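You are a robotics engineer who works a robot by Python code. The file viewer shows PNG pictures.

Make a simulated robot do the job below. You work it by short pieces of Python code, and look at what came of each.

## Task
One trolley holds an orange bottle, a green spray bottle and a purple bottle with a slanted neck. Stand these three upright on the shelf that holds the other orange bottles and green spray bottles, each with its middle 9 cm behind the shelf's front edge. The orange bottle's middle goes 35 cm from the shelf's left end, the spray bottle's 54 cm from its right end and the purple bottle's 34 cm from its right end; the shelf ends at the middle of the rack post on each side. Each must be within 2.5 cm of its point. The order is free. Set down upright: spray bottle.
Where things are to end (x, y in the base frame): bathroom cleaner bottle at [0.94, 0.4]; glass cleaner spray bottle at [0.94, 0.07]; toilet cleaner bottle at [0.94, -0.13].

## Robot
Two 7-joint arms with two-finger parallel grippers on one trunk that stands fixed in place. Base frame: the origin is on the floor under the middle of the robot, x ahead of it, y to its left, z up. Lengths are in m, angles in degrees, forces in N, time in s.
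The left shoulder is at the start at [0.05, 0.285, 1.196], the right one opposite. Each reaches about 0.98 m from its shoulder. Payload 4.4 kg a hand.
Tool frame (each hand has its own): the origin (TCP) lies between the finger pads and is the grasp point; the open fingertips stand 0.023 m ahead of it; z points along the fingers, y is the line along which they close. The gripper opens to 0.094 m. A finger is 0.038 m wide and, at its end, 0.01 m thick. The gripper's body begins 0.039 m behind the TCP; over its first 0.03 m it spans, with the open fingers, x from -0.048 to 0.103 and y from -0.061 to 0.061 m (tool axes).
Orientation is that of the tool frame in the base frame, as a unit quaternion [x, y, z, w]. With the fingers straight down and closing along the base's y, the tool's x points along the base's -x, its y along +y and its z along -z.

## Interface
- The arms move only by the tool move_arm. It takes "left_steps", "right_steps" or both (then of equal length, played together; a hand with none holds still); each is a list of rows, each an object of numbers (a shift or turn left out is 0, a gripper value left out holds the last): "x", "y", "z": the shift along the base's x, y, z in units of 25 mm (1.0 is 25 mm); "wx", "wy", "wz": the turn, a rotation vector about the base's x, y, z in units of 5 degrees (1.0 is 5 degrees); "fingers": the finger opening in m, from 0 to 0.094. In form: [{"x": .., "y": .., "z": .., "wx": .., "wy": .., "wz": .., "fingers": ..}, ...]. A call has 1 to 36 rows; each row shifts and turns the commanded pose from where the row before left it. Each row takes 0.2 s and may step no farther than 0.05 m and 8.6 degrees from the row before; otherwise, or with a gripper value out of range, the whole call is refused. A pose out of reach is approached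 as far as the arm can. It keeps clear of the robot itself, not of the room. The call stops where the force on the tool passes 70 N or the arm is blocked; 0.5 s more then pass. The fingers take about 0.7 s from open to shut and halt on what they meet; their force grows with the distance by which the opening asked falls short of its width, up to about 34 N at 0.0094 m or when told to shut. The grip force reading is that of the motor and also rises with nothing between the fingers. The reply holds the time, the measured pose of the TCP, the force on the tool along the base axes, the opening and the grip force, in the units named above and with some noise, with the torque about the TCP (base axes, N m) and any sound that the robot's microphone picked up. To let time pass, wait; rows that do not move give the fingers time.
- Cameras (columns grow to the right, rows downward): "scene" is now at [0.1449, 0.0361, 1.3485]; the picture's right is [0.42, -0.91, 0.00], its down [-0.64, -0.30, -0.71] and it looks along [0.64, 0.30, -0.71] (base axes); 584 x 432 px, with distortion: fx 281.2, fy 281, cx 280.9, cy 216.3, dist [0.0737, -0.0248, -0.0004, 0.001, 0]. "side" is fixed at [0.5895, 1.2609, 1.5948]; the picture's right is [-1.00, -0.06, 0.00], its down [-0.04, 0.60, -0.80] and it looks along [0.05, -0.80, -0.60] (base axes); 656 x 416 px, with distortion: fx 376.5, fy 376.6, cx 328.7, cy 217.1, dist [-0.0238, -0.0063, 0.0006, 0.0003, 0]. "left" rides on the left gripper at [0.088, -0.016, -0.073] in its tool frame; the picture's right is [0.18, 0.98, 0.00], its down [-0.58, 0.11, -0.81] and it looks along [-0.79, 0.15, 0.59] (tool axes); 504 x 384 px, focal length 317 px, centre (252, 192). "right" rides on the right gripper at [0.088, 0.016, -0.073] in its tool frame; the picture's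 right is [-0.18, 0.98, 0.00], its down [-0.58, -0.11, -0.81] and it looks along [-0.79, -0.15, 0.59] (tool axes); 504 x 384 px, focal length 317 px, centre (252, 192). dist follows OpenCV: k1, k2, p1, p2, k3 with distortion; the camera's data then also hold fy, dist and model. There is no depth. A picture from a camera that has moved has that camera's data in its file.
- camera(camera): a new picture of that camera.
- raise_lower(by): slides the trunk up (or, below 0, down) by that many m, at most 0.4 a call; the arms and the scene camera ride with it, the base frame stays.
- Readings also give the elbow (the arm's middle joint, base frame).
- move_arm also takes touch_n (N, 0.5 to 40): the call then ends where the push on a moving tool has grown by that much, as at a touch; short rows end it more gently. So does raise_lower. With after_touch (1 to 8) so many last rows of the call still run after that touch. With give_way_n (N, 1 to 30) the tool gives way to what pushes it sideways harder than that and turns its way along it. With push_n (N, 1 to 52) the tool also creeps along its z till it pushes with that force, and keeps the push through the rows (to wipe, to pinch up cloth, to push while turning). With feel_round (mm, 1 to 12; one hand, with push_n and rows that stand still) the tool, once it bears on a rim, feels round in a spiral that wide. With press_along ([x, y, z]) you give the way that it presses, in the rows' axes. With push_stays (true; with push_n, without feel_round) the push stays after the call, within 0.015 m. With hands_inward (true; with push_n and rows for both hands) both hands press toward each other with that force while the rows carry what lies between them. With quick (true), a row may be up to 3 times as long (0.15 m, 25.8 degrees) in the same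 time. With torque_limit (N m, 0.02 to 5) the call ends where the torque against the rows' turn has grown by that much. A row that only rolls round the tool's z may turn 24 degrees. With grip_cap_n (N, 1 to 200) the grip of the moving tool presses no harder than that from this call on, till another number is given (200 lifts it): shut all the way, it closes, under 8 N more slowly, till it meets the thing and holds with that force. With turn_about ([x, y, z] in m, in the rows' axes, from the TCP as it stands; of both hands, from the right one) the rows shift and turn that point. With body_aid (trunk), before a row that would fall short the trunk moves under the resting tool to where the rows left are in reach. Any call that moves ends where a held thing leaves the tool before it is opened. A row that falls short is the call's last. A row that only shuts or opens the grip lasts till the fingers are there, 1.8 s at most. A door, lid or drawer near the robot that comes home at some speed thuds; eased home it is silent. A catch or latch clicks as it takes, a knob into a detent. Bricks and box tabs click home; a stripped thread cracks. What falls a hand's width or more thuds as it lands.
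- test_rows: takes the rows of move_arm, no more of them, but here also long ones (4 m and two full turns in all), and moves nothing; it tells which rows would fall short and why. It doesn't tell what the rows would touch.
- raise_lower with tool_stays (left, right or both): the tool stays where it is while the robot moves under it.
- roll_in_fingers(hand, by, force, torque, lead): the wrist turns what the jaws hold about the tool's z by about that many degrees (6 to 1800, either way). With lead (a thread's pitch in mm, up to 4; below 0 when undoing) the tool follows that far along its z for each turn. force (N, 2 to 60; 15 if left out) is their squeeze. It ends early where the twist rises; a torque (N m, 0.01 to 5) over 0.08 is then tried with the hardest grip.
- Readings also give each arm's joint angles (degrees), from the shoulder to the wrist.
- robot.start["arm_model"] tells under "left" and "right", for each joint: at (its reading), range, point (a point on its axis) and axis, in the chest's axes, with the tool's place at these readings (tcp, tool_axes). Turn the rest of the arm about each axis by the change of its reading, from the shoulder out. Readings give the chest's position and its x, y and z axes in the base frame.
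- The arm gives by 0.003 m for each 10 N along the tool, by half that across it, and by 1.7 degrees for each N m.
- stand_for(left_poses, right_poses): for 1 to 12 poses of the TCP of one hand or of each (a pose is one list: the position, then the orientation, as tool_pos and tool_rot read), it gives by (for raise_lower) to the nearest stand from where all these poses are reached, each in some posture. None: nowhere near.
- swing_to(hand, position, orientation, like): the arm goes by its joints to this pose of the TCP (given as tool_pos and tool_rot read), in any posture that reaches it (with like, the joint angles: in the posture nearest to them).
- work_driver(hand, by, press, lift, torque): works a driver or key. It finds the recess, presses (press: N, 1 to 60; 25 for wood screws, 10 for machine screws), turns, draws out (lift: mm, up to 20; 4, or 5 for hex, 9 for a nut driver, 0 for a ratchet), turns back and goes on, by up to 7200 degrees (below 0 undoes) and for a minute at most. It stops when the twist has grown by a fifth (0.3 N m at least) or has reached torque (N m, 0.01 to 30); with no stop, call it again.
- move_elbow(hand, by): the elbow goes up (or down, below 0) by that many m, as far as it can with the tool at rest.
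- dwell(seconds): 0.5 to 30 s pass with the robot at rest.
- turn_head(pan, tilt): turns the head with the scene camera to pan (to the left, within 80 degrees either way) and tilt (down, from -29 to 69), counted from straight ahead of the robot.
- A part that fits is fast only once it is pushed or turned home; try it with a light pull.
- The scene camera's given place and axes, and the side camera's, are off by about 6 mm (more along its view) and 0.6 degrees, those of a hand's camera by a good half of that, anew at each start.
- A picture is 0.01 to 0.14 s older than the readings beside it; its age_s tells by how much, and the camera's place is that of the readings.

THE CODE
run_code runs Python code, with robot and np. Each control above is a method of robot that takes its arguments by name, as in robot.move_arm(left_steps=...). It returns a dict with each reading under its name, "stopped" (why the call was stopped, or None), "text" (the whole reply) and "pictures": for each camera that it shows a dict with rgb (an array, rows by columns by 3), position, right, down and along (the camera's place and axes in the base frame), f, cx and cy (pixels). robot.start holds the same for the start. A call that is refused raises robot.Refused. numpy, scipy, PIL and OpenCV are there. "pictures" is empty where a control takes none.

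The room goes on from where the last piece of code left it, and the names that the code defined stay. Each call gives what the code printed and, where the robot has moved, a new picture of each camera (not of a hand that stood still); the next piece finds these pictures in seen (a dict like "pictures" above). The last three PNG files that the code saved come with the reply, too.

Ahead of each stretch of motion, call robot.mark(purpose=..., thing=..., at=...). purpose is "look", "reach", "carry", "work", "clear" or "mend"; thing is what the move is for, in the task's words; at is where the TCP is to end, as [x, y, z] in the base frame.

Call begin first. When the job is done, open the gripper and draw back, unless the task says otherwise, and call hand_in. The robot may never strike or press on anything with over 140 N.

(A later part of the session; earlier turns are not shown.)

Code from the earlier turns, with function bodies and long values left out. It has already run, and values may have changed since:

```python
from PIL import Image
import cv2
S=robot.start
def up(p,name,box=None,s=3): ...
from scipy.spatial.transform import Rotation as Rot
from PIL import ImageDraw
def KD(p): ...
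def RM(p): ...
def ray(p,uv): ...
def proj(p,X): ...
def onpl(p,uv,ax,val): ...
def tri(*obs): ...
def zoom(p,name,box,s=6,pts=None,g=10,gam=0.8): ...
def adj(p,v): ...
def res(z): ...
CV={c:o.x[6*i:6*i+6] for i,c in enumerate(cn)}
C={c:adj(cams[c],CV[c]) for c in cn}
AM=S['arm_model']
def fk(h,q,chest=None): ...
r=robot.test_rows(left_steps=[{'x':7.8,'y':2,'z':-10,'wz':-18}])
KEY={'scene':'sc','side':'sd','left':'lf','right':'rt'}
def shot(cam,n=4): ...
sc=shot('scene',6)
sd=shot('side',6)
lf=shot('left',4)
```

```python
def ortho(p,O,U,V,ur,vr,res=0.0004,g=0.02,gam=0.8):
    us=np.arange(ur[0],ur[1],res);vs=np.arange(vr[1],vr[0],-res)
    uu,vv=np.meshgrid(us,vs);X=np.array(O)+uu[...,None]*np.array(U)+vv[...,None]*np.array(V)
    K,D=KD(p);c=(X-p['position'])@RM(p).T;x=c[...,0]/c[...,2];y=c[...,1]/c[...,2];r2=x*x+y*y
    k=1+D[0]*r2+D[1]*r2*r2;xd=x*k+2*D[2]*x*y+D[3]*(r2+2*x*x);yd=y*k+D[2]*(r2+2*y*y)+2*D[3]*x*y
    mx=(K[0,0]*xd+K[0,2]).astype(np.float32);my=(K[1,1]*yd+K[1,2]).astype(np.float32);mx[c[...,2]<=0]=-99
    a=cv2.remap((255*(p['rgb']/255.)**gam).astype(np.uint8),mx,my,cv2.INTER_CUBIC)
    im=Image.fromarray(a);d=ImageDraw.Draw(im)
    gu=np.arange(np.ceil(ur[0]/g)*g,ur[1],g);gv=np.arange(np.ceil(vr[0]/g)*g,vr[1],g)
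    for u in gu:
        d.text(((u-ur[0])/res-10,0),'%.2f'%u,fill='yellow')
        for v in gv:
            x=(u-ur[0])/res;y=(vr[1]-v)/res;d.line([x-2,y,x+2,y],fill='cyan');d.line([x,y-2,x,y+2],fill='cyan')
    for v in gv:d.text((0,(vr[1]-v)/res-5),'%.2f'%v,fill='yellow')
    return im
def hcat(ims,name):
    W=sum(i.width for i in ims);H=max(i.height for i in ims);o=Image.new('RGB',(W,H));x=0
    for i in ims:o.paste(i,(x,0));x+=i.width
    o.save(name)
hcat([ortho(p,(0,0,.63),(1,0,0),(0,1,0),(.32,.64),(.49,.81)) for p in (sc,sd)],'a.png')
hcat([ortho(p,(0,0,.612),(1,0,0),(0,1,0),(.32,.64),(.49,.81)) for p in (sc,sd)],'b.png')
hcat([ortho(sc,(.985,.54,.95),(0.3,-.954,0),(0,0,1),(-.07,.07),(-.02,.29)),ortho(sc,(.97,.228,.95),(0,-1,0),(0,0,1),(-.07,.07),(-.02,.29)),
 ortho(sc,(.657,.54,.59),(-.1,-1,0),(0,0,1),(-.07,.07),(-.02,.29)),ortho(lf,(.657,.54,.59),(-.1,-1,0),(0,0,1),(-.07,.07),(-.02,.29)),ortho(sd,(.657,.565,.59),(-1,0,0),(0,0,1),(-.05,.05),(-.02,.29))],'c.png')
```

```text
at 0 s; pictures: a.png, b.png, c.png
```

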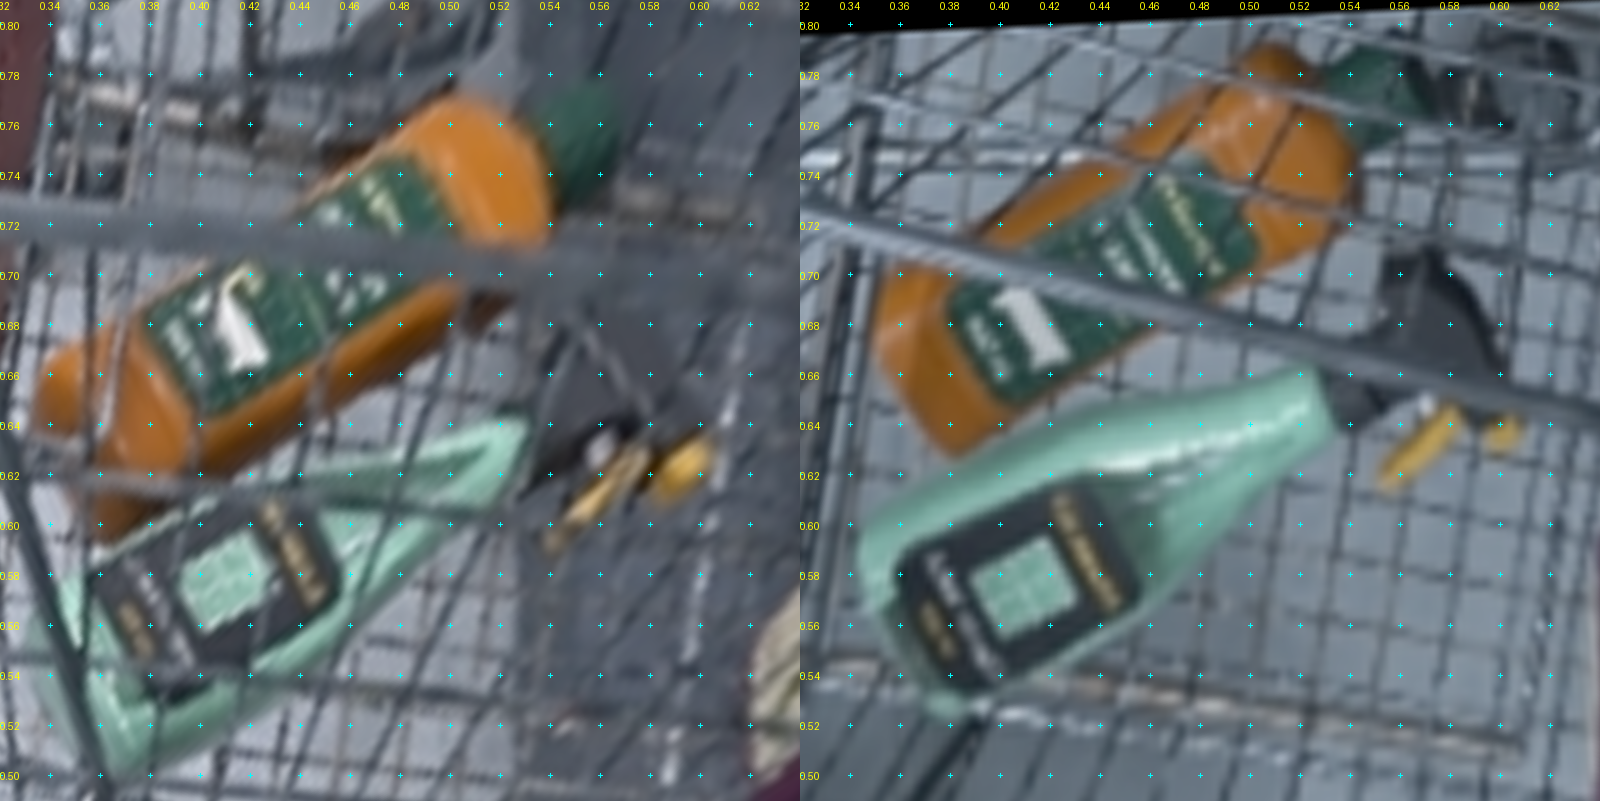

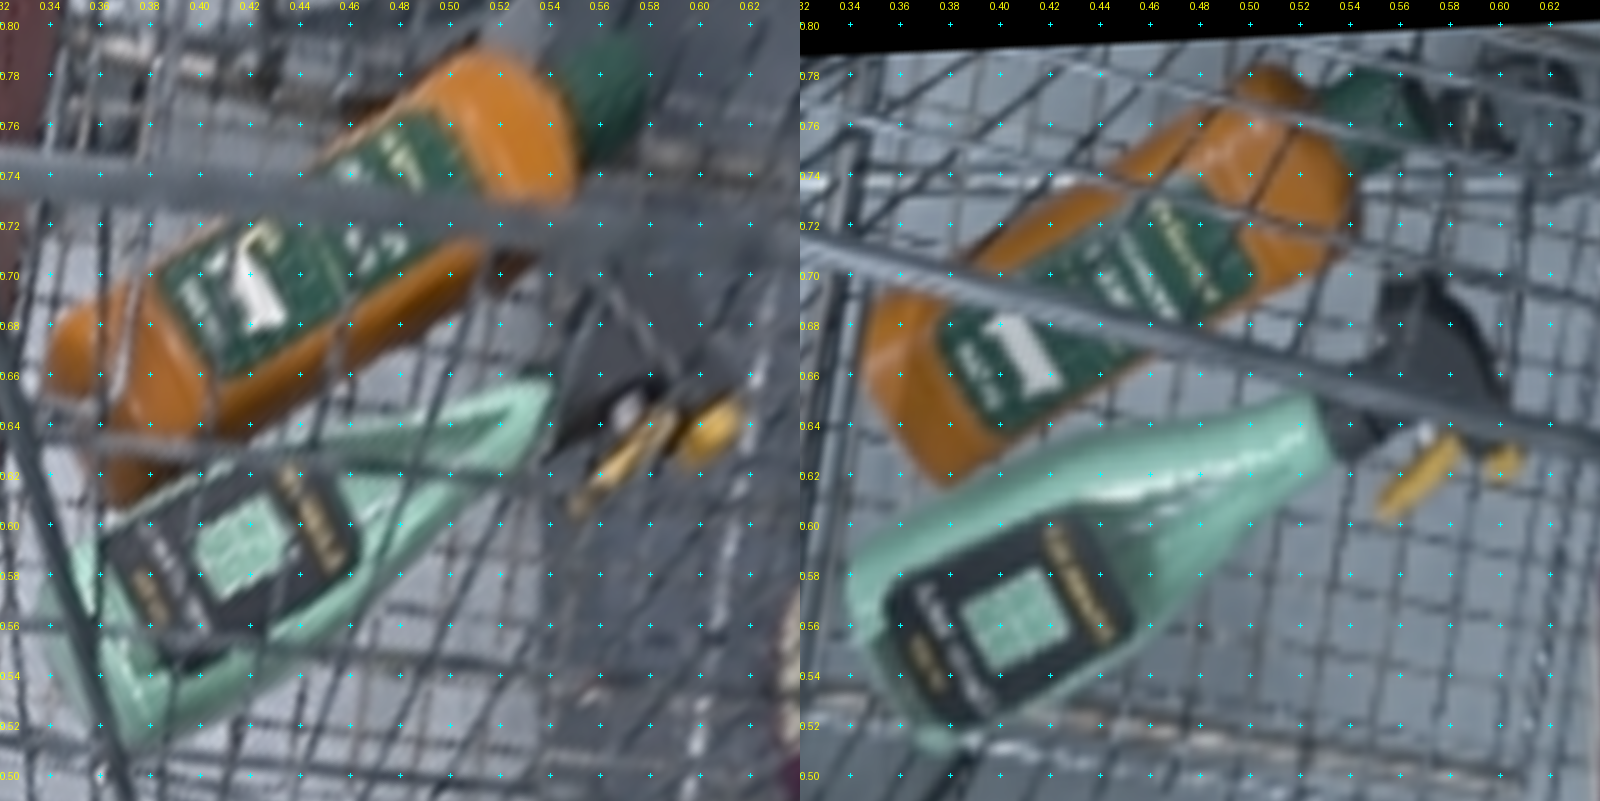

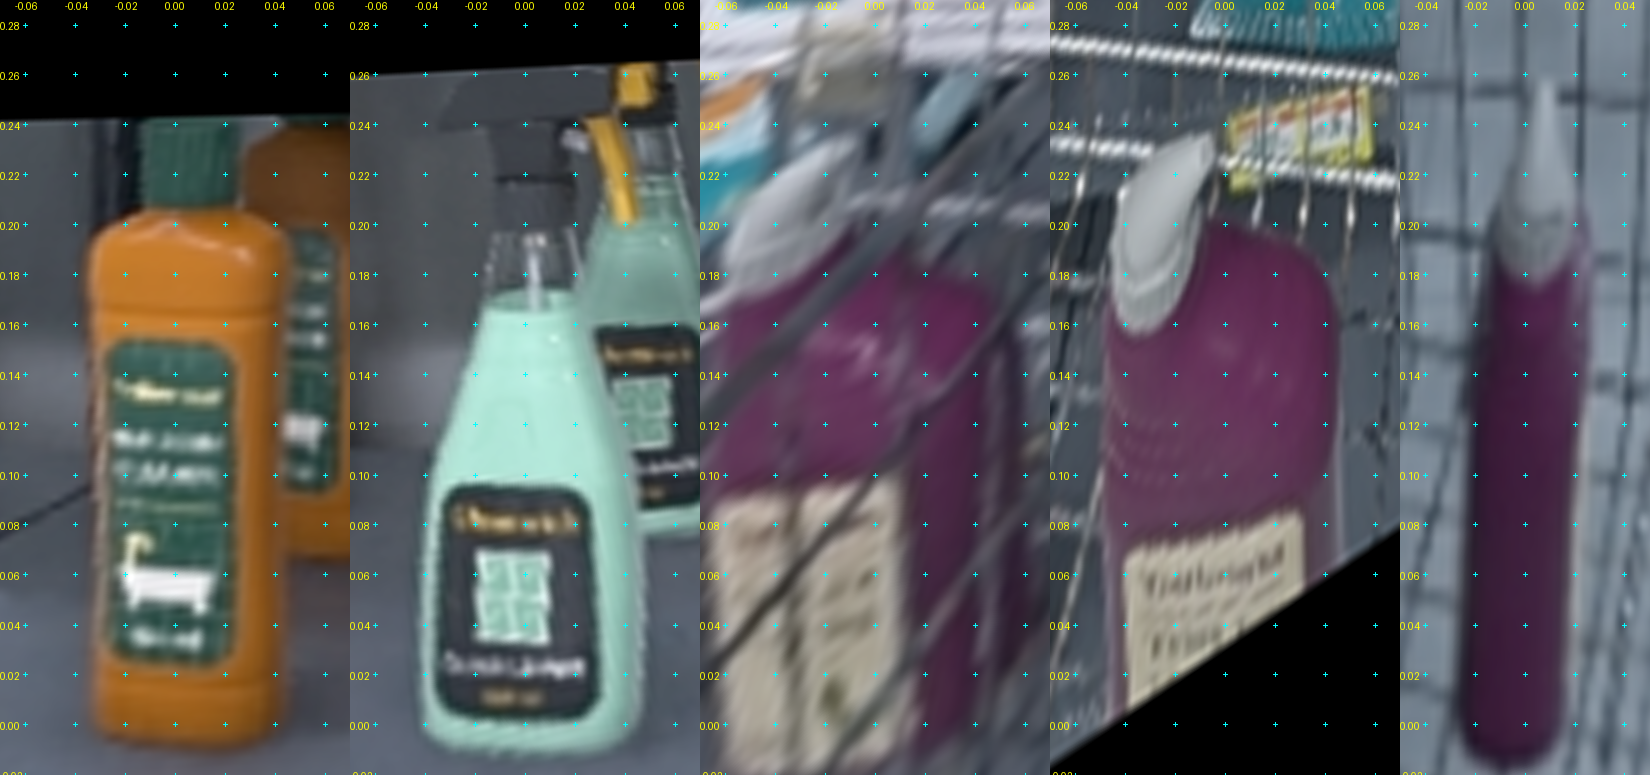

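```python
print(onpl(sd,(134,388),2,.95),onpl(sd,(147,376),2,.96),onpl(sd,(155.5,346),2,.96))
hcat([ortho(sc,(1.195,-.13,.95),(0,-1,0),(0,0,1),(-.07,.07),(-.02,.26)),
 ortho(sc,(1.175,-.13,.95),(0,-1,0),(0,0,1),(-.07,.07),(-.02,.26)),
 ortho(sd,(.962,.82,.95),(0,-1,0),(0,0,1),(-.1,.1),(-.02,.26)),
 ortho(sd,(.962,.85,.95),(-1,0,0),(0,0,1),(-.05,.05),(-.02,.26))],'a.png')
zoom(sc,'b.png',(110,0,230,90),10)
zoom(lf,'c.png',(220,0,300,70),12,g=5)
```

```text
[0.95634609 0.92962387 0.95      ] [0.93717166 0.91112623 0.96      ] [0.94739797 0.84924776 0.96      ]
at 0 s; pictures: a.png, b.png, c.png
```

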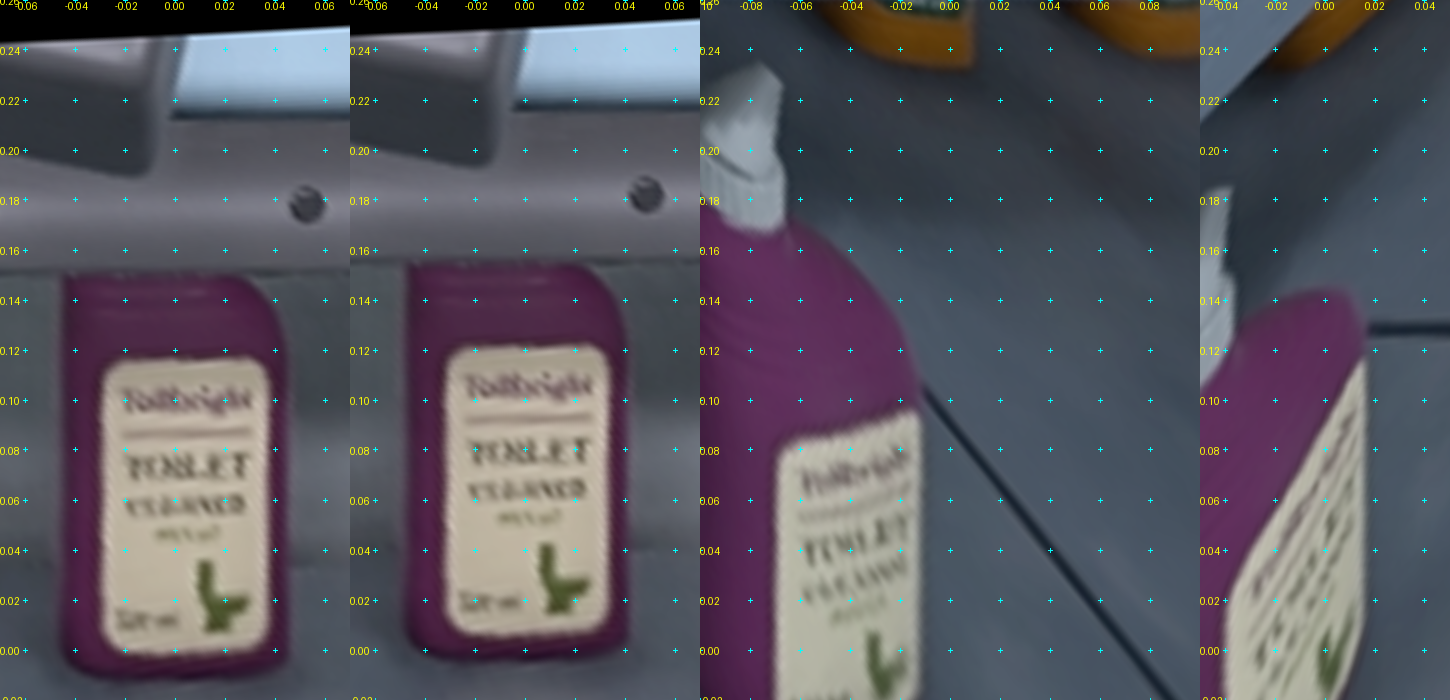

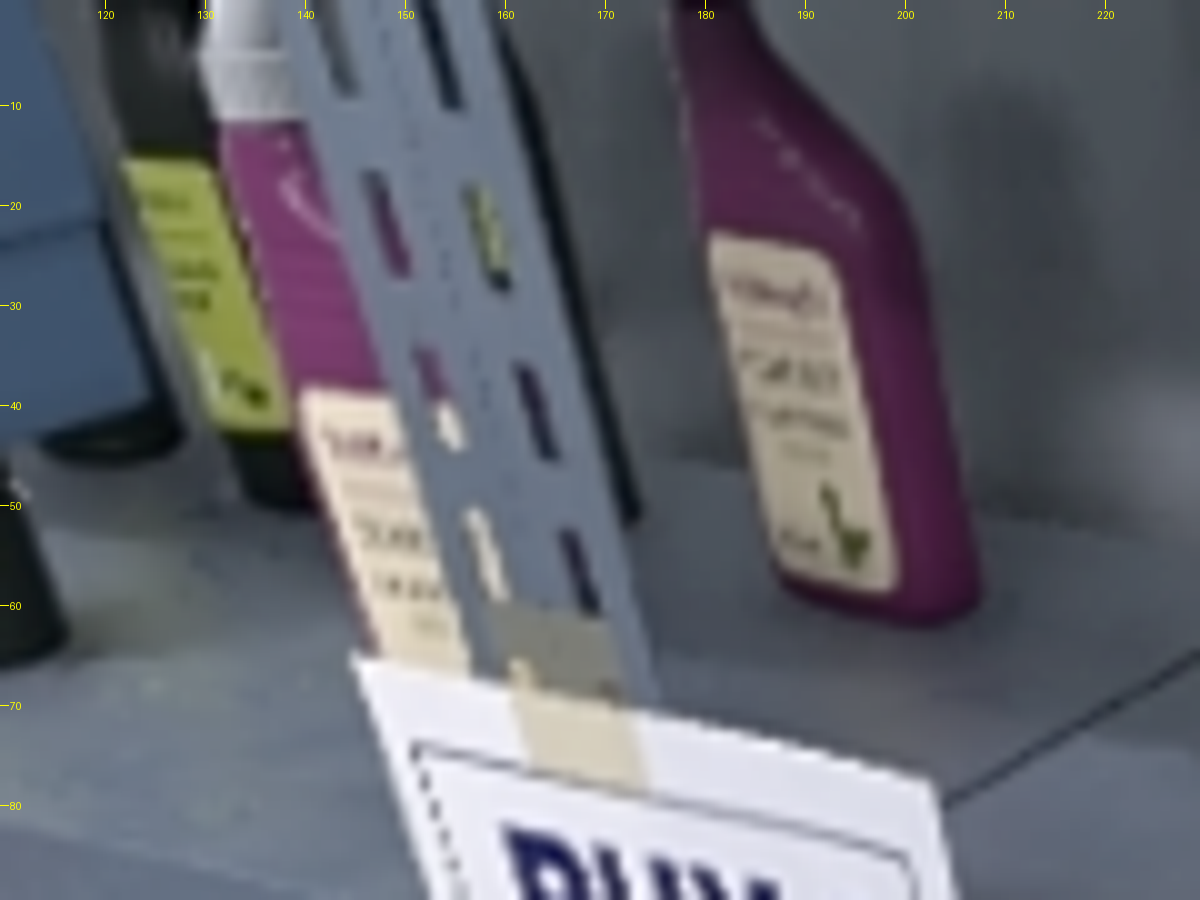

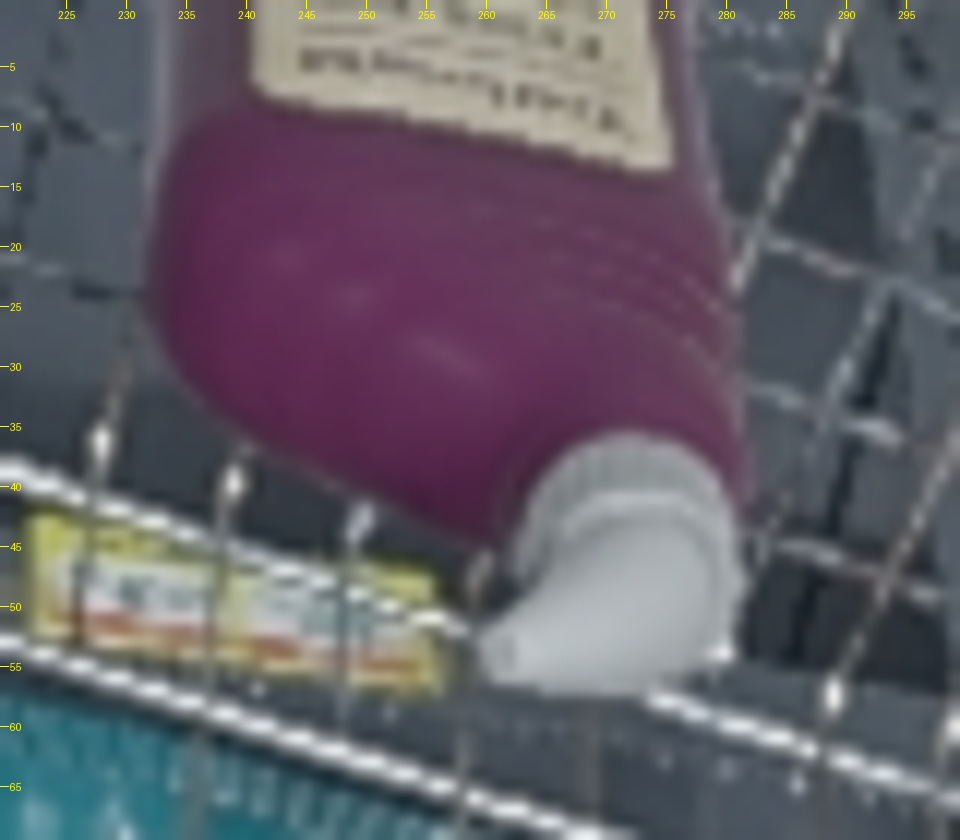

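```python
print('collar',tri((lf,(271.5,45)),(sd,(319.7,298.5)),(sc,(194,184.5))))
for uv in [(240.5,8),(275.5,13.5)]: print('label top',onpl(lf,uv,2,.595+.122))
print(tri((lf,(240.5,8)),(sc,(211,210))),tri((lf,(275.5,13.5)),(sc,(194.3,205.3))))
def ori(z,x):
    z=np.array(z,float);z/=np.linalg.norm(z);x=np.array(x,float);x-=z*(x@z);x/=np.linalg.norm(x)
    return np.column_stack([x,np.cross(z,x),z])
def az(a): return np.array([np.cos(np.radians(a)),np.sin(np.radians(a)),0])
def down(a): return ori((0,0,-1),az(a))
def horiz(a,pitch=0): return ori(az(a)*np.cos(np.radians(pitch))-np.array([0,0,1])*np.sin(np.radians(pitch)),(0,0,1))
def quat(R): return Rot.from_matrix(R).as_quat().tolist()
LIM=np.array(AM['left']['range'])
def ik(h,q,p,R,chest=None,elb=None,n=60):
    q=np.array(q,float)
    for _ in range(n):
        t,Rc,pts,axs=fk(h,q,chest)
        e=np.r_[p-t,Rot.from_matrix(R@Rc.T).as_rotvec()*.3]
        J=np.vstack([np.cross(axs,t-pts).T,axs.T*.3])
        dq=J.T@np.linalg.solve(J@J.T+1e-4*np.eye(6),e)
        if elb is not None:
            Je=np.zeros((3,7));Je[:,:3]=np.cross(axs[:3],pts[3]-pts[:3]).T
            N=np.eye(7)-np.linalg.pinv(J)@J; dq+=N@(Je.T@(np.array(elb)-pts[3]))*4
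        q=np.clip(q+np.degrees(np.clip(dq,-.2,.2)),LIM[:,0],LIM[:,1])
        if elb is None and np.linalg.norm(e)<2e-4:break
    return q,np.linalg.norm(e),pts[3]
def sim(h,q,wps,chest=None,v=True):
    p0,R0=fk(h,q,chest)[:2]
    for name,p,R in wps:
        p=np.array(p,float);rv=Rot.from_matrix(R@R0.T).as_rotvec();em=0
        n=int(max(np.linalg.norm(p-p0)/.02,np.linalg.norm(rv)/.07,1))+1
        for s in np.arange(1,n+1)/n:
            q,e,el=ik(h,q,p0+(p-p0)*s,Rot.from_rotvec(rv*s).as_matrix()@R0,chest);em=max(em,e)
        if v:print(name,q.round(0),'err %.4f'%em,'elbow',el.round(2))
        p0,R0=p,R
    return q
qL=S['left_joint angles'];qR=S['right_joint angles']
qa=sim('left',qL,[('above P',(.658,.565,1.0),down(81)),('P',(.658,.565,.80),down(81)),('up',(.658,.565,1.15),down(81)),('hand',(.6,.05,1.2),down(110))])
print('cam up')
sim('left',qa,[('aboveO',(.47,.66,1.05),down(33)),('O',(.445,.70,.615),down(33)),('up',(.48,.65,1.0),down(33)),('pre',(.75,.42,1.1),horiz(0)),('pl',(.94,.4,1.06),horiz(0)),
 ('pre',(.75,.42,1.1),horiz(0)),('aboveS',(.46,.6,1.0),down(26)),('S',(.43,.59,.615),down(26)),('up',(.46,.6,1.0),down(26)),('pre',(.75,.15,1.1),horiz(0)),('pl',(.94,.07,1.04),horiz(0))])
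print('right')
sim('right',qR,[('pre',(.5,-.08,1.08),horiz(30)),('h',(.6,.02,1.08),horiz(30)),('pre',(.78,-.13,1.06),horiz(0)),('pl',(.94,-.13,1.03),horiz(0))])
```

```text
collar (array([0.6533, 0.5672, 0.7901]), [0.0022, 0.0015, 0.001])
label top [0.63730516 0.50720191 0.717     ]
label top [0.63483475 0.5710723  0.717     ]
(array([0.6342, 0.5072, 0.7228]), [0.0006, 0.0006]) (array([0.6333, 0.571 , 0.7189]), [0.0007, 0.0007])
above P [-61. 127.  38.  76. 115. -67. -88.] err 0.0000 elbow [0.29 0.62 1.31]
P [ -66.  147.    6.   68.  157.  -37. -110.] err 0.1133 elbow [0.38 0.51 1.32]
up [ -39.  147.    3.   74.  150.  -66. -105.] err 0.0848 elbow [0.29 0.51 1.46]
hand [-66. 147.  82.  90. 111. -90.  -2.] err 0.1356 elbow [0.38 0.5  1.34]
cam up
aboveO [ -66.   90.   68.   99.   90.  -92. -137.] err 0.0002 elbow [0.07 0.71 1.2 ]
O [ -66.  124.    7.   77.  150.  -18. -172.] err 0.2843 elbow [0.28 0.63 1.28]
up [ -29.  137.  -20.   99.  144.  -41. -160.] err 0.2426 elbow [0.21 0.58 1.45]
pre [ -51.  147.   -1.  101.  162.   62. -172.] err 0.1610 elbow [0.34 0.52 1.4 ]
pl [ -66.  147.   12.   62.  161.   44. -172.] err 0.2550 elbow [0.38 0.51 1.32]
pre [ -51.  147.   -1.  101.  162.   62. -172.] err 0.2378 elbow [0.34 0.52 1.4 ]
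aboveS [ -26.  139.  -20.  108.  138.  -38. -158.] err 0.1541 elbow [0.2  0.57 1.47]
S [ -66.  136.    1.   90.  130.   -5. -148.] err 0.2446 elbow [0.33 0.58 1.3 ]
up [ -23.  133.  -17.  108.  128.  -43. -151.] err 0.2137 elbow [0.18 0.6  1.45]
pre [-66. 147.  51. 101.  -0. -69. -55.] err 0.1192 elbow [0.39 0.5  1.33]
pl [-66. 147.  50.  73.  -0. -60. -47.] err 0.4326 elbow [0.39 0.5  1.33]
right
pre [   2.  -14.  -16.  135. -164.   55.  -23.] err 0.0014 elbow [ 0.08 -0.18  0.79]
h [  12.  -23.  -17.  114. -164.   47.  -26.] err 0.0289 elbow [ 0.15 -0.11  0.82]
pre [  34.  -23.   21.   94. -164.   30.  -42.] err 0.1360 elbow [ 0.28 -0.13  0.88]
pl [  59.  -23.   43.   52. -164.   10.  -65.] err 0.2022 elbow [ 0.39 -0.13  1.01]
at 0 s; pictures: none, as the robot has not moved
```

```python
def swv(h,p,R,el,chest=None):
    ch=np.array(S['chest position'] if chest is None else chest);sh=ch+[.05,.285 if h=='left' else -.285,0]
    w=np.array(p)-R[:,2]*.162;u=(w-sh)/np.linalg.norm(w-sh);d=np.array([0,0,-1.]);d-=u*(d@u);d/=np.linalg.norm(d)
    o=np.cross(d,u)*(-1 if h=='left' else 1)
    e=el-sh;return np.degrees(np.arctan2(e@o,e@d)),sh,w,u,d,o
def sols(h,p,R,sw,chest=None,seeds=14):
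    p=np.array(p,float);_,sh,w,u,d,o=swv(h,p,R,p,chest);L=np.linalg.norm(w-sh)
    a=(L*L+.4204**2-.4005**2)/(2*L);r=np.sqrt(max(.4204**2-a*a,0))
    el=sh+u*a+r*(d*np.cos(np.radians(sw))+o*np.sin(np.radians(sw)))
    out=[];rng=np.random.default_rng(0)
    for k in range(seeds):
        q0=rng.uniform(LIM[:,0]*.7,LIM[:,1]*.7);q0[3]=70
        q,e,E=ik(h,q0,p,R,chest,elb=el,n=60)
        if e<.002 and np.linalg.norm(E-el)<.02 and not any(np.abs(q-x).max()<8 for x in out):out.append(q)
    return el,out
for name,p,R,sws in [('aboveP',(.654,.56,1.0),down(88),(90,120)),('P',(.654,.56,.80),down(88),(90,130)),('hand',(.6,.05,1.2),down(110),(60,90,120)),('O',(.445,.70,.615),down(33),(110,130,150)),('plO',(.94,.4,1.06),horiz(0),(60,90,120)),('plS',(.94,.07,1.04),horiz(0),(60,90,120))]:
    for sw in sws:
        el,o=sols('left',p,R,sw);print(name,sw,el.round(2),[q.round(0).astype(int).tolist() for q in o])
```

```text
aboveP 90 [0.26 0.65 1.18] [[91, 62, -96, 78, -89, 85, 104], [79, 62, -79, 78, -95, 91, 104], [80, 62, -80, 78, 85, -90, -76]]
aboveP 120 [0.28 0.62 1.3 ] [[117, 55, -139, 78, -68, 69, 100], [-62, 126, 40, 78, -68, 69, 100], [-63, 125, 42, 78, 112, -69, -80]]
P 90 [0.27 0.62 1.08] [[57, 55, -69, 68, -105, 76, 100], [58, 55, -71, 68, 76, -76, -80]]
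P 130 [0.34 0.59 1.2 ] [[95, 49, -138, 68, -66, 51, 97]]
hand 60 [0.46 0.36 1.15] []
hand 90 [0.44 0.41 1.28] [[102, 20, -84, 87, 101, -101, -1]]
hand 120 [0.4  0.39 1.41] [[123, 17, -113, 87, 122, -81, -8], [123, 17, -112, 87, -58, 81, 172]]
O 110 [0.14 0.67 1.04] [[25, 66, -61, 66, -100, 51, 30], [30, 67, -69, 66, 84, -49, -150], [23, 65, -57, 66, 79, -52, -150]]
O 130 [0.19 0.67 1.09] [[55, 67, -108, 66, 99, -38, -150], [48, 68, -98, 66, 95, -41, -150], [57, 67, -112, 66, -79, 38, 30]]
O 150 [0.25 0.65 1.12] [[75, 61, -144, 66, -57, 28, 23], [71, 63, -136, 66, 116, -30, -155]]
plO 60 [0.39 0.49 1.04] [[64, 31, -53, 54, 163, 15, 75], [63, 30, -50, 54, -15, -15, -109], [65, 31, -57, 54, -20, -16, -99]]
plO 90 [0.4  0.51 1.13] [[76, 35, -82, 54, 151, 20, 110], [78, 35, -86, 54, -29, -21, -66]]
plO 120 [0.42 0.49 1.21] [[92, 32, -119, 54, -30, -27, -38]]
plS 60 [0.44 0.29 1.05] [[68, 3, -63, 44, 147, 36, 89], [67, 2, -60, 44, -34, -35, -93], [70, 4, -70, 44, -29, -37, -87]]
plS 90 [0.46 0.3  1.12] [[77, 5, -89, 44, 160, 40, 104], [78, 5, -89, 44, -19, -40, -76]]
plS 120 [0.47 0.28 1.18] [[87, 3, -115, 44, -6, -43, -61]]
at 0 s; pictures: none, as the robot has not moved
```

```python
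def jpath(h,q0,q1,n=8):
    for s in np.linspace(0,1,n+1):
        t,R,pts,_=fk(h,np.array(q0)*(1-s)+np.array(q1)*s);print('  ',t.round(2),'z',R[:,2].round(2),'elb',pts[3].round(2),'wr',pts[5].round(2))
for sw in (100,110):
    el,o=sols('left',(.654,.562,.97),down(88),sw,seeds=20);print(sw,el.round(2),[q.round(0).astype(int).tolist() for q in o])
qP,e,E=ik('left',[95,58,-110,76,100,-76,-80],np.array([.654,.562,.97]),down(88),elb=[.285,.63,1.23]);print(qP.round(),e,E)
jpath('left',qL,qP)
qa=sim('left',qP,[('P',(.654,.562,.80),down(88)),('up',(.654,.562,1.13),down(88)),('hand',(.62,.06,1.17),down(108))])
qb=sim('left',qa,[('up',(.62,.06,1.24),down(108)),('mid',(.55,.45,1.15),down(60)),('aboveO',(.47,.68,.98),down(33)),('O',(.445,.70,.615),down(33)),('up',(.48,.65,1.0),down(33)),('pre',(.75,.42,1.1),horiz(0)),('pl',(.94,.4,1.06),horiz(0)),
 ('pre',(.75,.42,1.1),horiz(0)),('aboveS',(.46,.6,1.0),down(26)),('S',(.43,.59,.615),down(26)),('up',(.46,.6,1.0),down(26)),('pre',(.75,.15,1.1),horiz(0)),('pl',(.94,.07,1.04),horiz(0))])
for name,p,R in [('pre',(.52,-.02,1.04),horiz(20)),('pre0',(.56,-.05,1.04),horiz(10)),('pl',(.94,-.13,1.02),horiz(0))]:
    for sw in (50,70):
        el,o=sols('right',p,R,sw);print(name,sw,el.round(2),[q.round(0).astype(int).tolist() for q in o])
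```

```text
100 [0.27 0.65 1.2 ] [[97, 61, -109, 77, -84, 78, 103], [88, 62, -97, 77, 91, -82, -77]]
110 [0.28 0.64 1.24] [[106, 58, -124, 77, -77, 72, 102]]
[ 102.   60. -117.   77.  100.  -75.  -77.] 3.546077018886675e-08 [0.27462756 0.64092959 1.23343549]
   [0.46 0.49 1.25] z [ 0.  0. -1.] elb [0.09 0.66 1.39] wr [0.46 0.49 1.41]
   [0.45 0.57 1.21] z [ 0.05 -0.11 -0.99] elb [0.05 0.68 1.34] wr [0.44 0.59 1.38]
   [0.45 0.62 1.16] z [ 0.08 -0.21 -0.97] elb [0.04 0.7  1.28] wr [0.44 0.66 1.32]
   [0.46 0.64 1.09] z [ 0.09 -0.3  -0.95] elb [0.05 0.71 1.23] wr [0.45 0.69 1.25]
   [0.49 0.63 1.03] z [ 0.07 -0.36 -0.93] elb [0.08 0.71 1.19] wr [0.48 0.69 1.18]
   [0.53 0.61 0.98] z [ 0.03 -0.37 -0.93] elb [0.13 0.7  1.16] wr [0.52 0.67 1.13]
   [0.57 0.58 0.95] z [-0.   -0.31 -0.95] elb [0.18 0.69 1.16] wr [0.57 0.63 1.11]
   [0.61 0.56 0.95] z [-0.02 -0.19 -0.98] elb [0.23 0.67 1.19] wr [0.62 0.59 1.11]
   [0.65 0.56 0.97] z [-0. -0. -1.] elb [0.27 0.64 1.23] wr [0.65 0.56 1.13]
P [  85.   53. -119.   68.  101.  -59.  -80.] err 0.0000 elbow [0.31 0.61 1.17]
up [ 115.   60. -114.   76.  102.  -91.  -78.] err 0.0000 elbow [0.26 0.64 1.28]
hand [ 115.   19. -107.   86.  115.  -84.  -10.] err 0.0000 elbow [0.42 0.4  1.36]
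up [ 119.   18. -104.   82.  118.  -90.  -12.] err 0.0000 elbow [0.41 0.4  1.39]
mid [ 118.   67. -108.  104.  102.  -95.  -84.] err 0.0000 elbow [0.21 0.67 1.28]
aboveO [ 109.   89. -117.   96.   89.  -82. -140.] err 0.0000 elbow [0.07 0.71 1.19]
O [  68.   64. -129.   66.  111.  -32. -153.] err 0.0000 elbow [0.23 0.66 1.11]
up [ 113.   88. -119.   99.   90.  -84. -136.] err 0.0000 elbow [0.09 0.71 1.2 ]
pre [  91.   61. -105.   99.  -18.  -40.  -69.] err 0.0000 elbow [0.27 0.65 1.2 ]
pl [ 83.  35. -99.  54. -30. -23. -54.] err 0.0000 elbow [0.4  0.51 1.15]
pre [  91.   61. -105.   99.  -18.  -40.  -68.] err 0.0000 elbow [0.27 0.65 1.2 ]
aboveS [ 116.   89. -121.  108.   89.  -85. -136.] err 0.0000 elbow [0.08 0.71 1.2 ]
S [  75.   62. -138.   83.   89.  -29. -129.] err 0.0000 elbow [0.25 0.65 1.13]
up [ 118.   89. -123.  108.   89.  -85. -136.] err 0.0000 elbow [0.08 0.71 1.2 ]
pre [  98.   30. -115.   99.   -5.  -68.  -67.] err 0.0000 elbow [0.42 0.48 1.24]
pl [  87.    3. -113.   44.   -7.  -42.  -62.] err 0.0000 elbow [0.47 0.29 1.16]
pre 50 [ 0.3  -0.44  0.9 ] [[39, 25, -65, 126, 151, 64, 65], [39, 25, -65, 126, -29, -64, -115]]
pre 70 [ 0.37 -0.47  1.  ] [[58, 30, -84, 126, 153, 73, 82], [58, 30, -84, 126, -27, -73, -98]]
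pre0 50 [ 0.31 -0.44  0.9 ] [[40, 25, -63, 122, 149, 69, 67], [40, 25, -63, 122, -31, -69, -113]]
pre0 70 [ 0.37 -0.48  1.  ] [[58, 30, -82, 122, 154, 78, 83], [58, 30, -82, 122, -26, -78, -97]]
pl 50 [ 0.43 -0.32  1.01] [[62, 7, -53, 49, 143, 31, 84], [60, 6, -47, 49, -39, -29, -100], [64, 9, -58, 49, -35, -32, -93]]
pl 70 [ 0.44 -0.34  1.06] [[69, 11, -71, 49, 150, 35, 96], [68, 11, -69, 49, -31, -35, -86]]
at 0 s; pictures: none, as the robot has not moved
```

```python
ST={}
def upd(r):
    for k,v in r.items():
        if k not in('pictures','text'): ST[k]=v
    return r
upd(S)
def pose(h): return np.array(ST[h+'_tool_pos']),Rot.from_quat(ST[h+'_tool_rot']).as_matrix()
def show(r,h):
    upd(r);p,R=pose(h)
    print('t',r.get('time'),'stop',r['stopped'],'|',h,p.round(4),'x',R[:,0].round(3),'z',R[:,2].round(3),'F',r[h+'_contact_force'],'M',r[h+'_moment'],'w',r[h+'_grip_width'],r[h+'_grasp_force'],'q',r[h+'_joint angles'],'elb',r[h+'_elbow'],'chest',r['chest position'][2])
    for l in r['text'].split('\n'):
        if not l.startswith(('left_','right_','chest','trunk','head','time')): print('   >',l)
qP,e,E=ik('left',qP,np.array([.654,.562,.93]),down(90),elb=[.29,.63,1.23]);print(qP.round(),e,E)
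robot.mark(purpose='reach',thing='purple bottle with a slanted neck',at=[.654,.562,.797])
r=robot.swing_to(hand='left',position=[.654,.562,.93],orientation=quat(down(90)),like=qP.round(1).tolist());show(r,'left')
```

```text
[ 101.   58. -123.   76.  102.  -69.  -76.] 1.6129792251063685e-08 [0.28556565 0.63393339 1.23172277]
t 5.1 stop None | left [0.6534 0.5623 0.9308] x [-0.006  1.     0.001] z [ 0.001  0.001 -1.   ] F [0.3, -0.1, -0.6] M [-0.01, -0.05, -0.03] w 0.0942 0.1 q [100.8, 58.3, -121.6, 75.9, 101.4, -69.7, -75.9] elb [0.2843, 0.6336, 1.2247] chest 1.1923
at 5 s; pictures: scene, left, side
```

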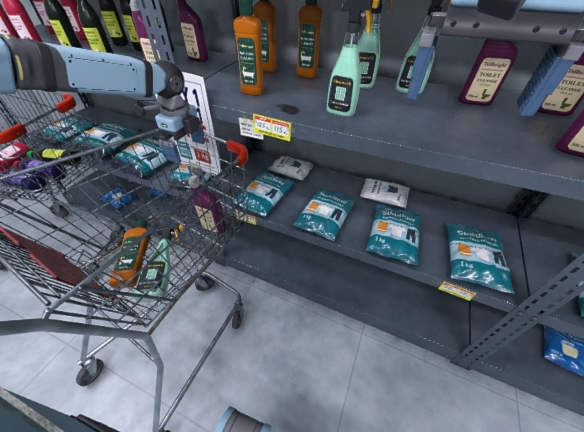

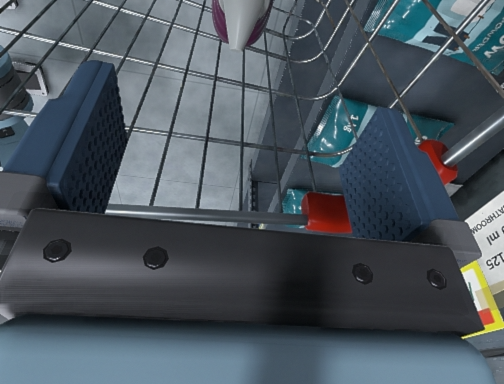

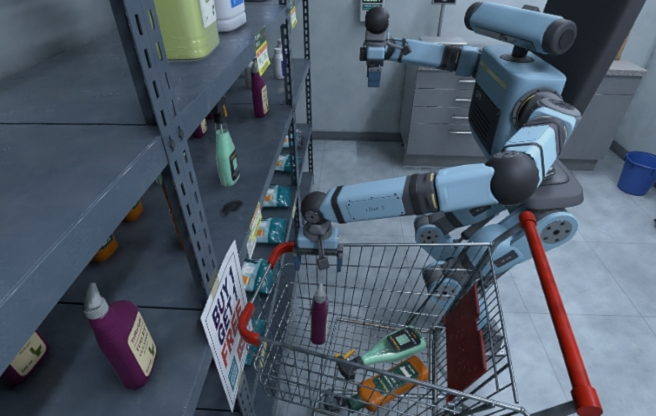

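```python
l1=shot('left',3)
p,R=pose('left')
def tp(h,pts):
    p,R=pose(h);return p+np.array(pts)@R.T
pads=[(x,y,z) for x in(-.019,.019) for y in(-.047,.047) for z in(.023,)]
zoom(l1,'a.png',(60,0,440,230),4,pts=list(proj(l1,tp('left',pads)))+list(proj(l1,[(.652,.545,.828),(.6533,.567,.79)])),g=20,gam=.6)
print(tri((l1,(237.5,45)),(lf,(261,53.5)),(sd,(320.5,284))))
for uv in [(211,10),(273,10),(217,5),(265,5)]:print(onpl(l1,uv,2,.74),onpl(l1,uv,2,.79))
print(l1['position'],tp('left',[(.088,-.016,-.073)]))
```

```text
(array([0.6511, 0.5471, 0.8255]), [0.0018, 0.0023, 0.0006])
[0.63000867 0.52508182 0.74      ] [0.63164023 0.54809729 0.79      ]
[0.67778511 0.53414172 0.74      ] [0.67030329 0.55542901 0.79      ]
[0.63425886 0.52963345 0.74      ] [0.63507969 0.5517807  0.79      ]
[0.67080416 0.53656572 0.74      ] [0.66465396 0.55739063 0.79      ]
[0.63856203 0.64573927 1.00212247] [[0.63679935 0.65010445 1.00390128]]
at 5 s; pictures: a.png
```

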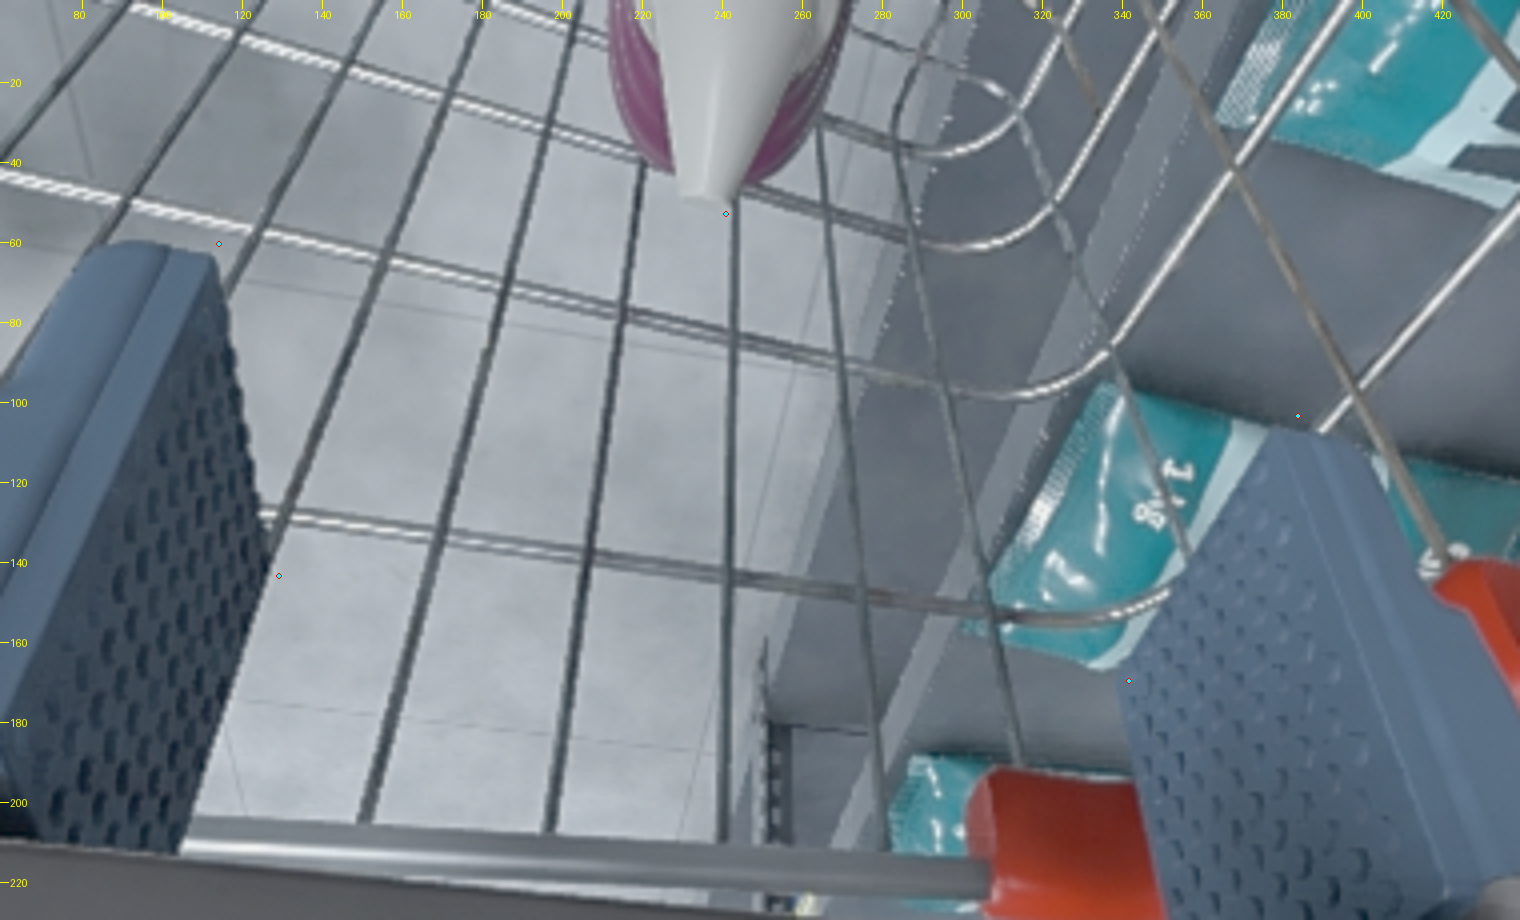

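```python
from scipy.interpolate import PchipInterpolator
from scipy.spatial.transform import RotationSpline, Slerp
from scipy.ndimage import gaussian_filter1d
def plan(h,wps,v=.04,w=7.0,f=None,start=None,blend=.03,ramp=3):
    # wps: list of (p,R); corners are rounded; returns rows and the poses
    p0,R0=start if start is not None else pose(h)
    Ps=[np.array(p0)]+[np.array(x[0],float) for x in wps];Rs=Rot.from_matrix([R0]+[x[1] for x in wps])
    T=[0]
    for i in range(1,len(Ps)):T.append(T[-1]+max(np.linalg.norm(Ps[i]-Ps[i-1])/v,np.degrees((Rs[i]*Rs[i-1].inv()).magnitude())/w,1e-3))
    T=np.array(T);N=400;ts=np.linspace(0,T[-1],N)
    P=np.array([np.interp(ts,T,np.array(Ps)[:,k]) for k in range(3)]).T
    Q=Slerp(T,Rs)(ts).as_quat()
    for i in range(1,N):
        if Q[i]@Q[i-1]<0:Q[i]*=-1
    A=np.c_[P,Q];sg=blend/v/T[-1]*N
    if len(wps)>1 and sg>0:
        m=min(N-1,int(4*sg)+1);B=np.r_[2*A[0]-A[m:0:-1],A,2*A[-1]-A[-2:-m-2:-1]];A=gaussian_filter1d(B,sg,axis=0,mode='nearest')[m:m+N];A[0]=np.r_[P[0],Q[0]];A[-1]=np.r_[P[-1],Q[-1]]
    n=2
    while True:
        k=np.arange(n);sp=np.minimum(1,np.minimum((k+1)/ramp,(n-k)/ramp))
        if sp.sum()>=T[-1]:break
        n+=1
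    s=np.r_[0,np.cumsum(sp)]/sp.sum()*T[-1]
    Z=np.array([np.interp(s,ts,A[:,k]) for k in range(7)]).T;Rr=Rot.from_quat(Z[:,3:]);rows=[]
    for i in range(n):
        d=(Z[i+1,:3]-Z[i,:3])/.025;a=np.degrees((Rr[i+1]*Rr[i].inv()).as_rotvec())/5
        rows.append(dict(zip(('x','y','z','wx','wy','wz'),[round(float(x),4) for x in np.r_[d,a]])))
    if f is not None:
        f0=ST[h+'_grip_width']
        for i in range(n):rows[i]['fingers']=round(float(min(.094,f0+(f-f0)*min(1,(i+1)/max(1,n-2)))),4)
    return rows,[(Z[i+1,:3],Rr[i+1].as_matrix()) for i in range(n)]
def chest(): return np.array(ST['chest position'])
def simrows(h,poses,every=3):
    q=np.array(ST[h+'_joint angles'])
    for i,(p,R) in enumerate(poses):
        q,e,el=ik(h,q,p,R,chest())
        if i%every==0 or i==len(poses)-1:print(i,p.round(3),q.round(0),'%.4f'%e,el.round(2))
rows,ps=plan('left',[((.653,.563,.798),down(90))],v=.03,f=.06)
print(len(rows),robot.test_rows(left_steps=rows)['text'])
r=robot.move_arm(left_steps=rows);show(r,'left')
print(r['pictures'].keys())
if r['stopped'] is None and abs(r['left_contact_force'][2])<4:
    r=robot.move_arm(left_steps=[{'fingers':0.0}]);show(r,'left')
```

```text
7 every row is in reach
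t 7.0 stop None | left [0.6531 0.5612 0.7957] x [0.004 1.    0.   ] z [ 0.  0. -1.] F [0.7, 0.3, -0.2] M [0.01, -0.02, -0.01] w 0.0602 0.1 q [85.8, 53.0, -120.8, 67.2, 102.0, -57.7, -78.8] elb [0.3145, 0.6085, 1.1692] chest 1.1984
   > left joints allow a turn about the tool's z of: [90.0, -250.0]
dict_keys([])
t 7.5 stop None | left [0.6531 0.5615 0.7957] x [0.004 1.    0.   ] z [ 0.003 -0.    -1.   ] F [0.2, 0.1, -0.3] M [0.0, -0.06, 0.02] w 0.0335 34.0 q [85.8, 53.1, -120.7, 67.2, 102.0, -57.6, -78.8] elb [0.3145, 0.6085, 1.1692] chest 1.1984
   > left joints allow a turn about the tool's z of: [90.0, -250.0]
at 8 s; pictures: scene, left, side
```

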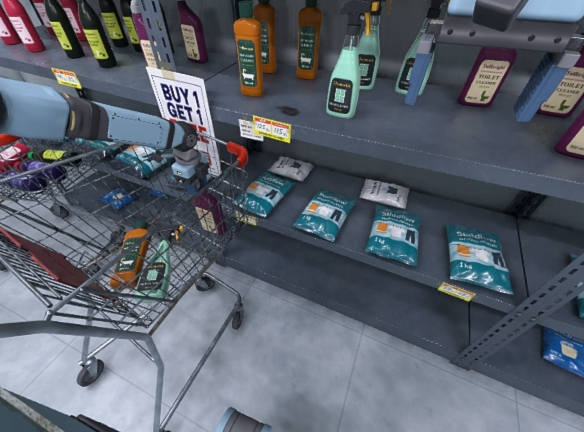

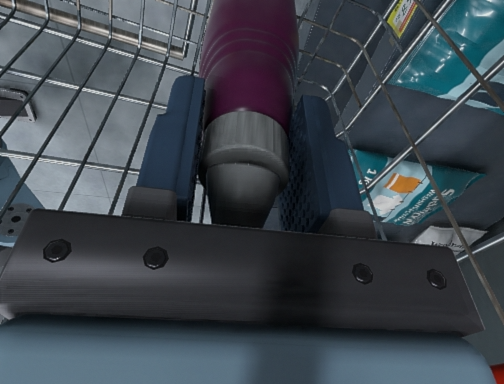

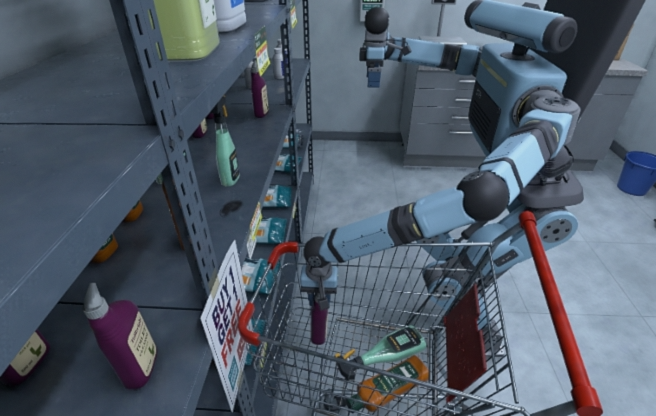

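```python
lg=shot('left',2)
robot.mark(purpose='carry',thing='purple bottle with a slanted neck',at=[.65,.55,1.15])
rows,ps=plan('left',[((.653,.562,.95),down(90)),((.65,.55,1.15),down(90))],v=.04,ramp=4)
print(len(rows),robot.test_rows(left_steps=rows)['text'])
r=robot.move_arm(left_steps=rows);show(r,'left')
```

```text
12 every row is in reach
t 9.9 stop stopped in row 10 (left hand): the held thing left the tool; the commanded pose is now the measured one | left [0.6519 0.5596 1.0652] x [ 0.006  1.    -0.004] z [-0.007 -0.004 -1.   ] F [0.9, 0.7, -0.1] M [0.02, 0.02, 0.0] w 0.0 26.6 q [110.7, 60.5, -116.6, 78.1, 101.8, -84.2, -75.6] elb [0.2601, 0.6413, 1.2672] chest 1.1955
   > left joints allow a turn about the tool's z of: [90.0, -250.0]
   > stopped in row 10 (left hand): the held thing left the tool; the commanded pose is now the measured one
at 10 s; pictures: scene, left, side
```

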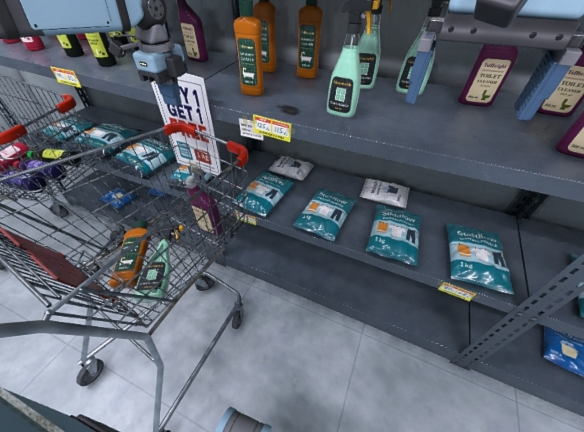

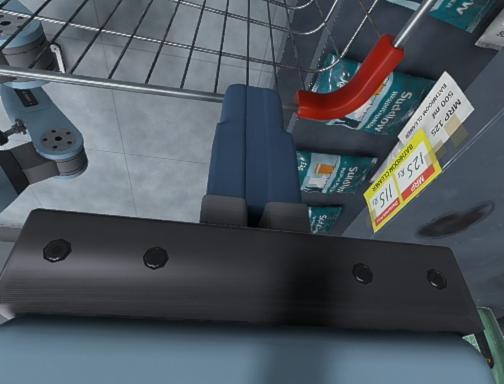

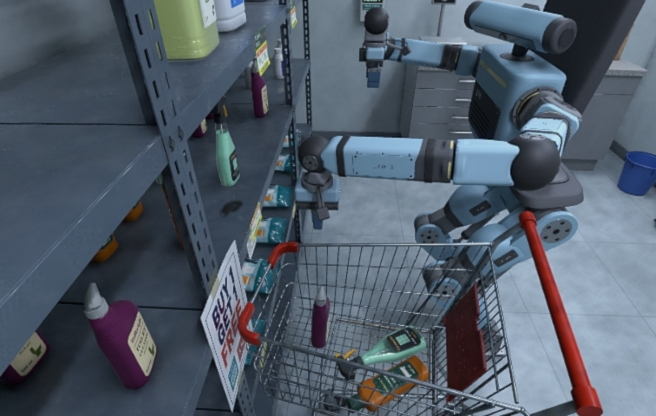

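```python
sc2=shot('scene',5);sd2=shot('side',5)
def zim(p,box,s,**k):
    zoom(p,'_t.png',box,s,**k);return Image.open('_t.png').copy()
ims=[zim(sc,(180,165,236,245),8),zim(sc2,(180,165,236,245),8),zim(sd,(300,275,340,355),8),zim(sd2,(300,275,340,355),8)]
import os;os.remove('_t.png')
hcat(ims,'a.png')
zoom(lg,'b.png',(130,0,380,240),5,gam=.55)
```

```text
at 10 s; pictures: a.png, b.png
```

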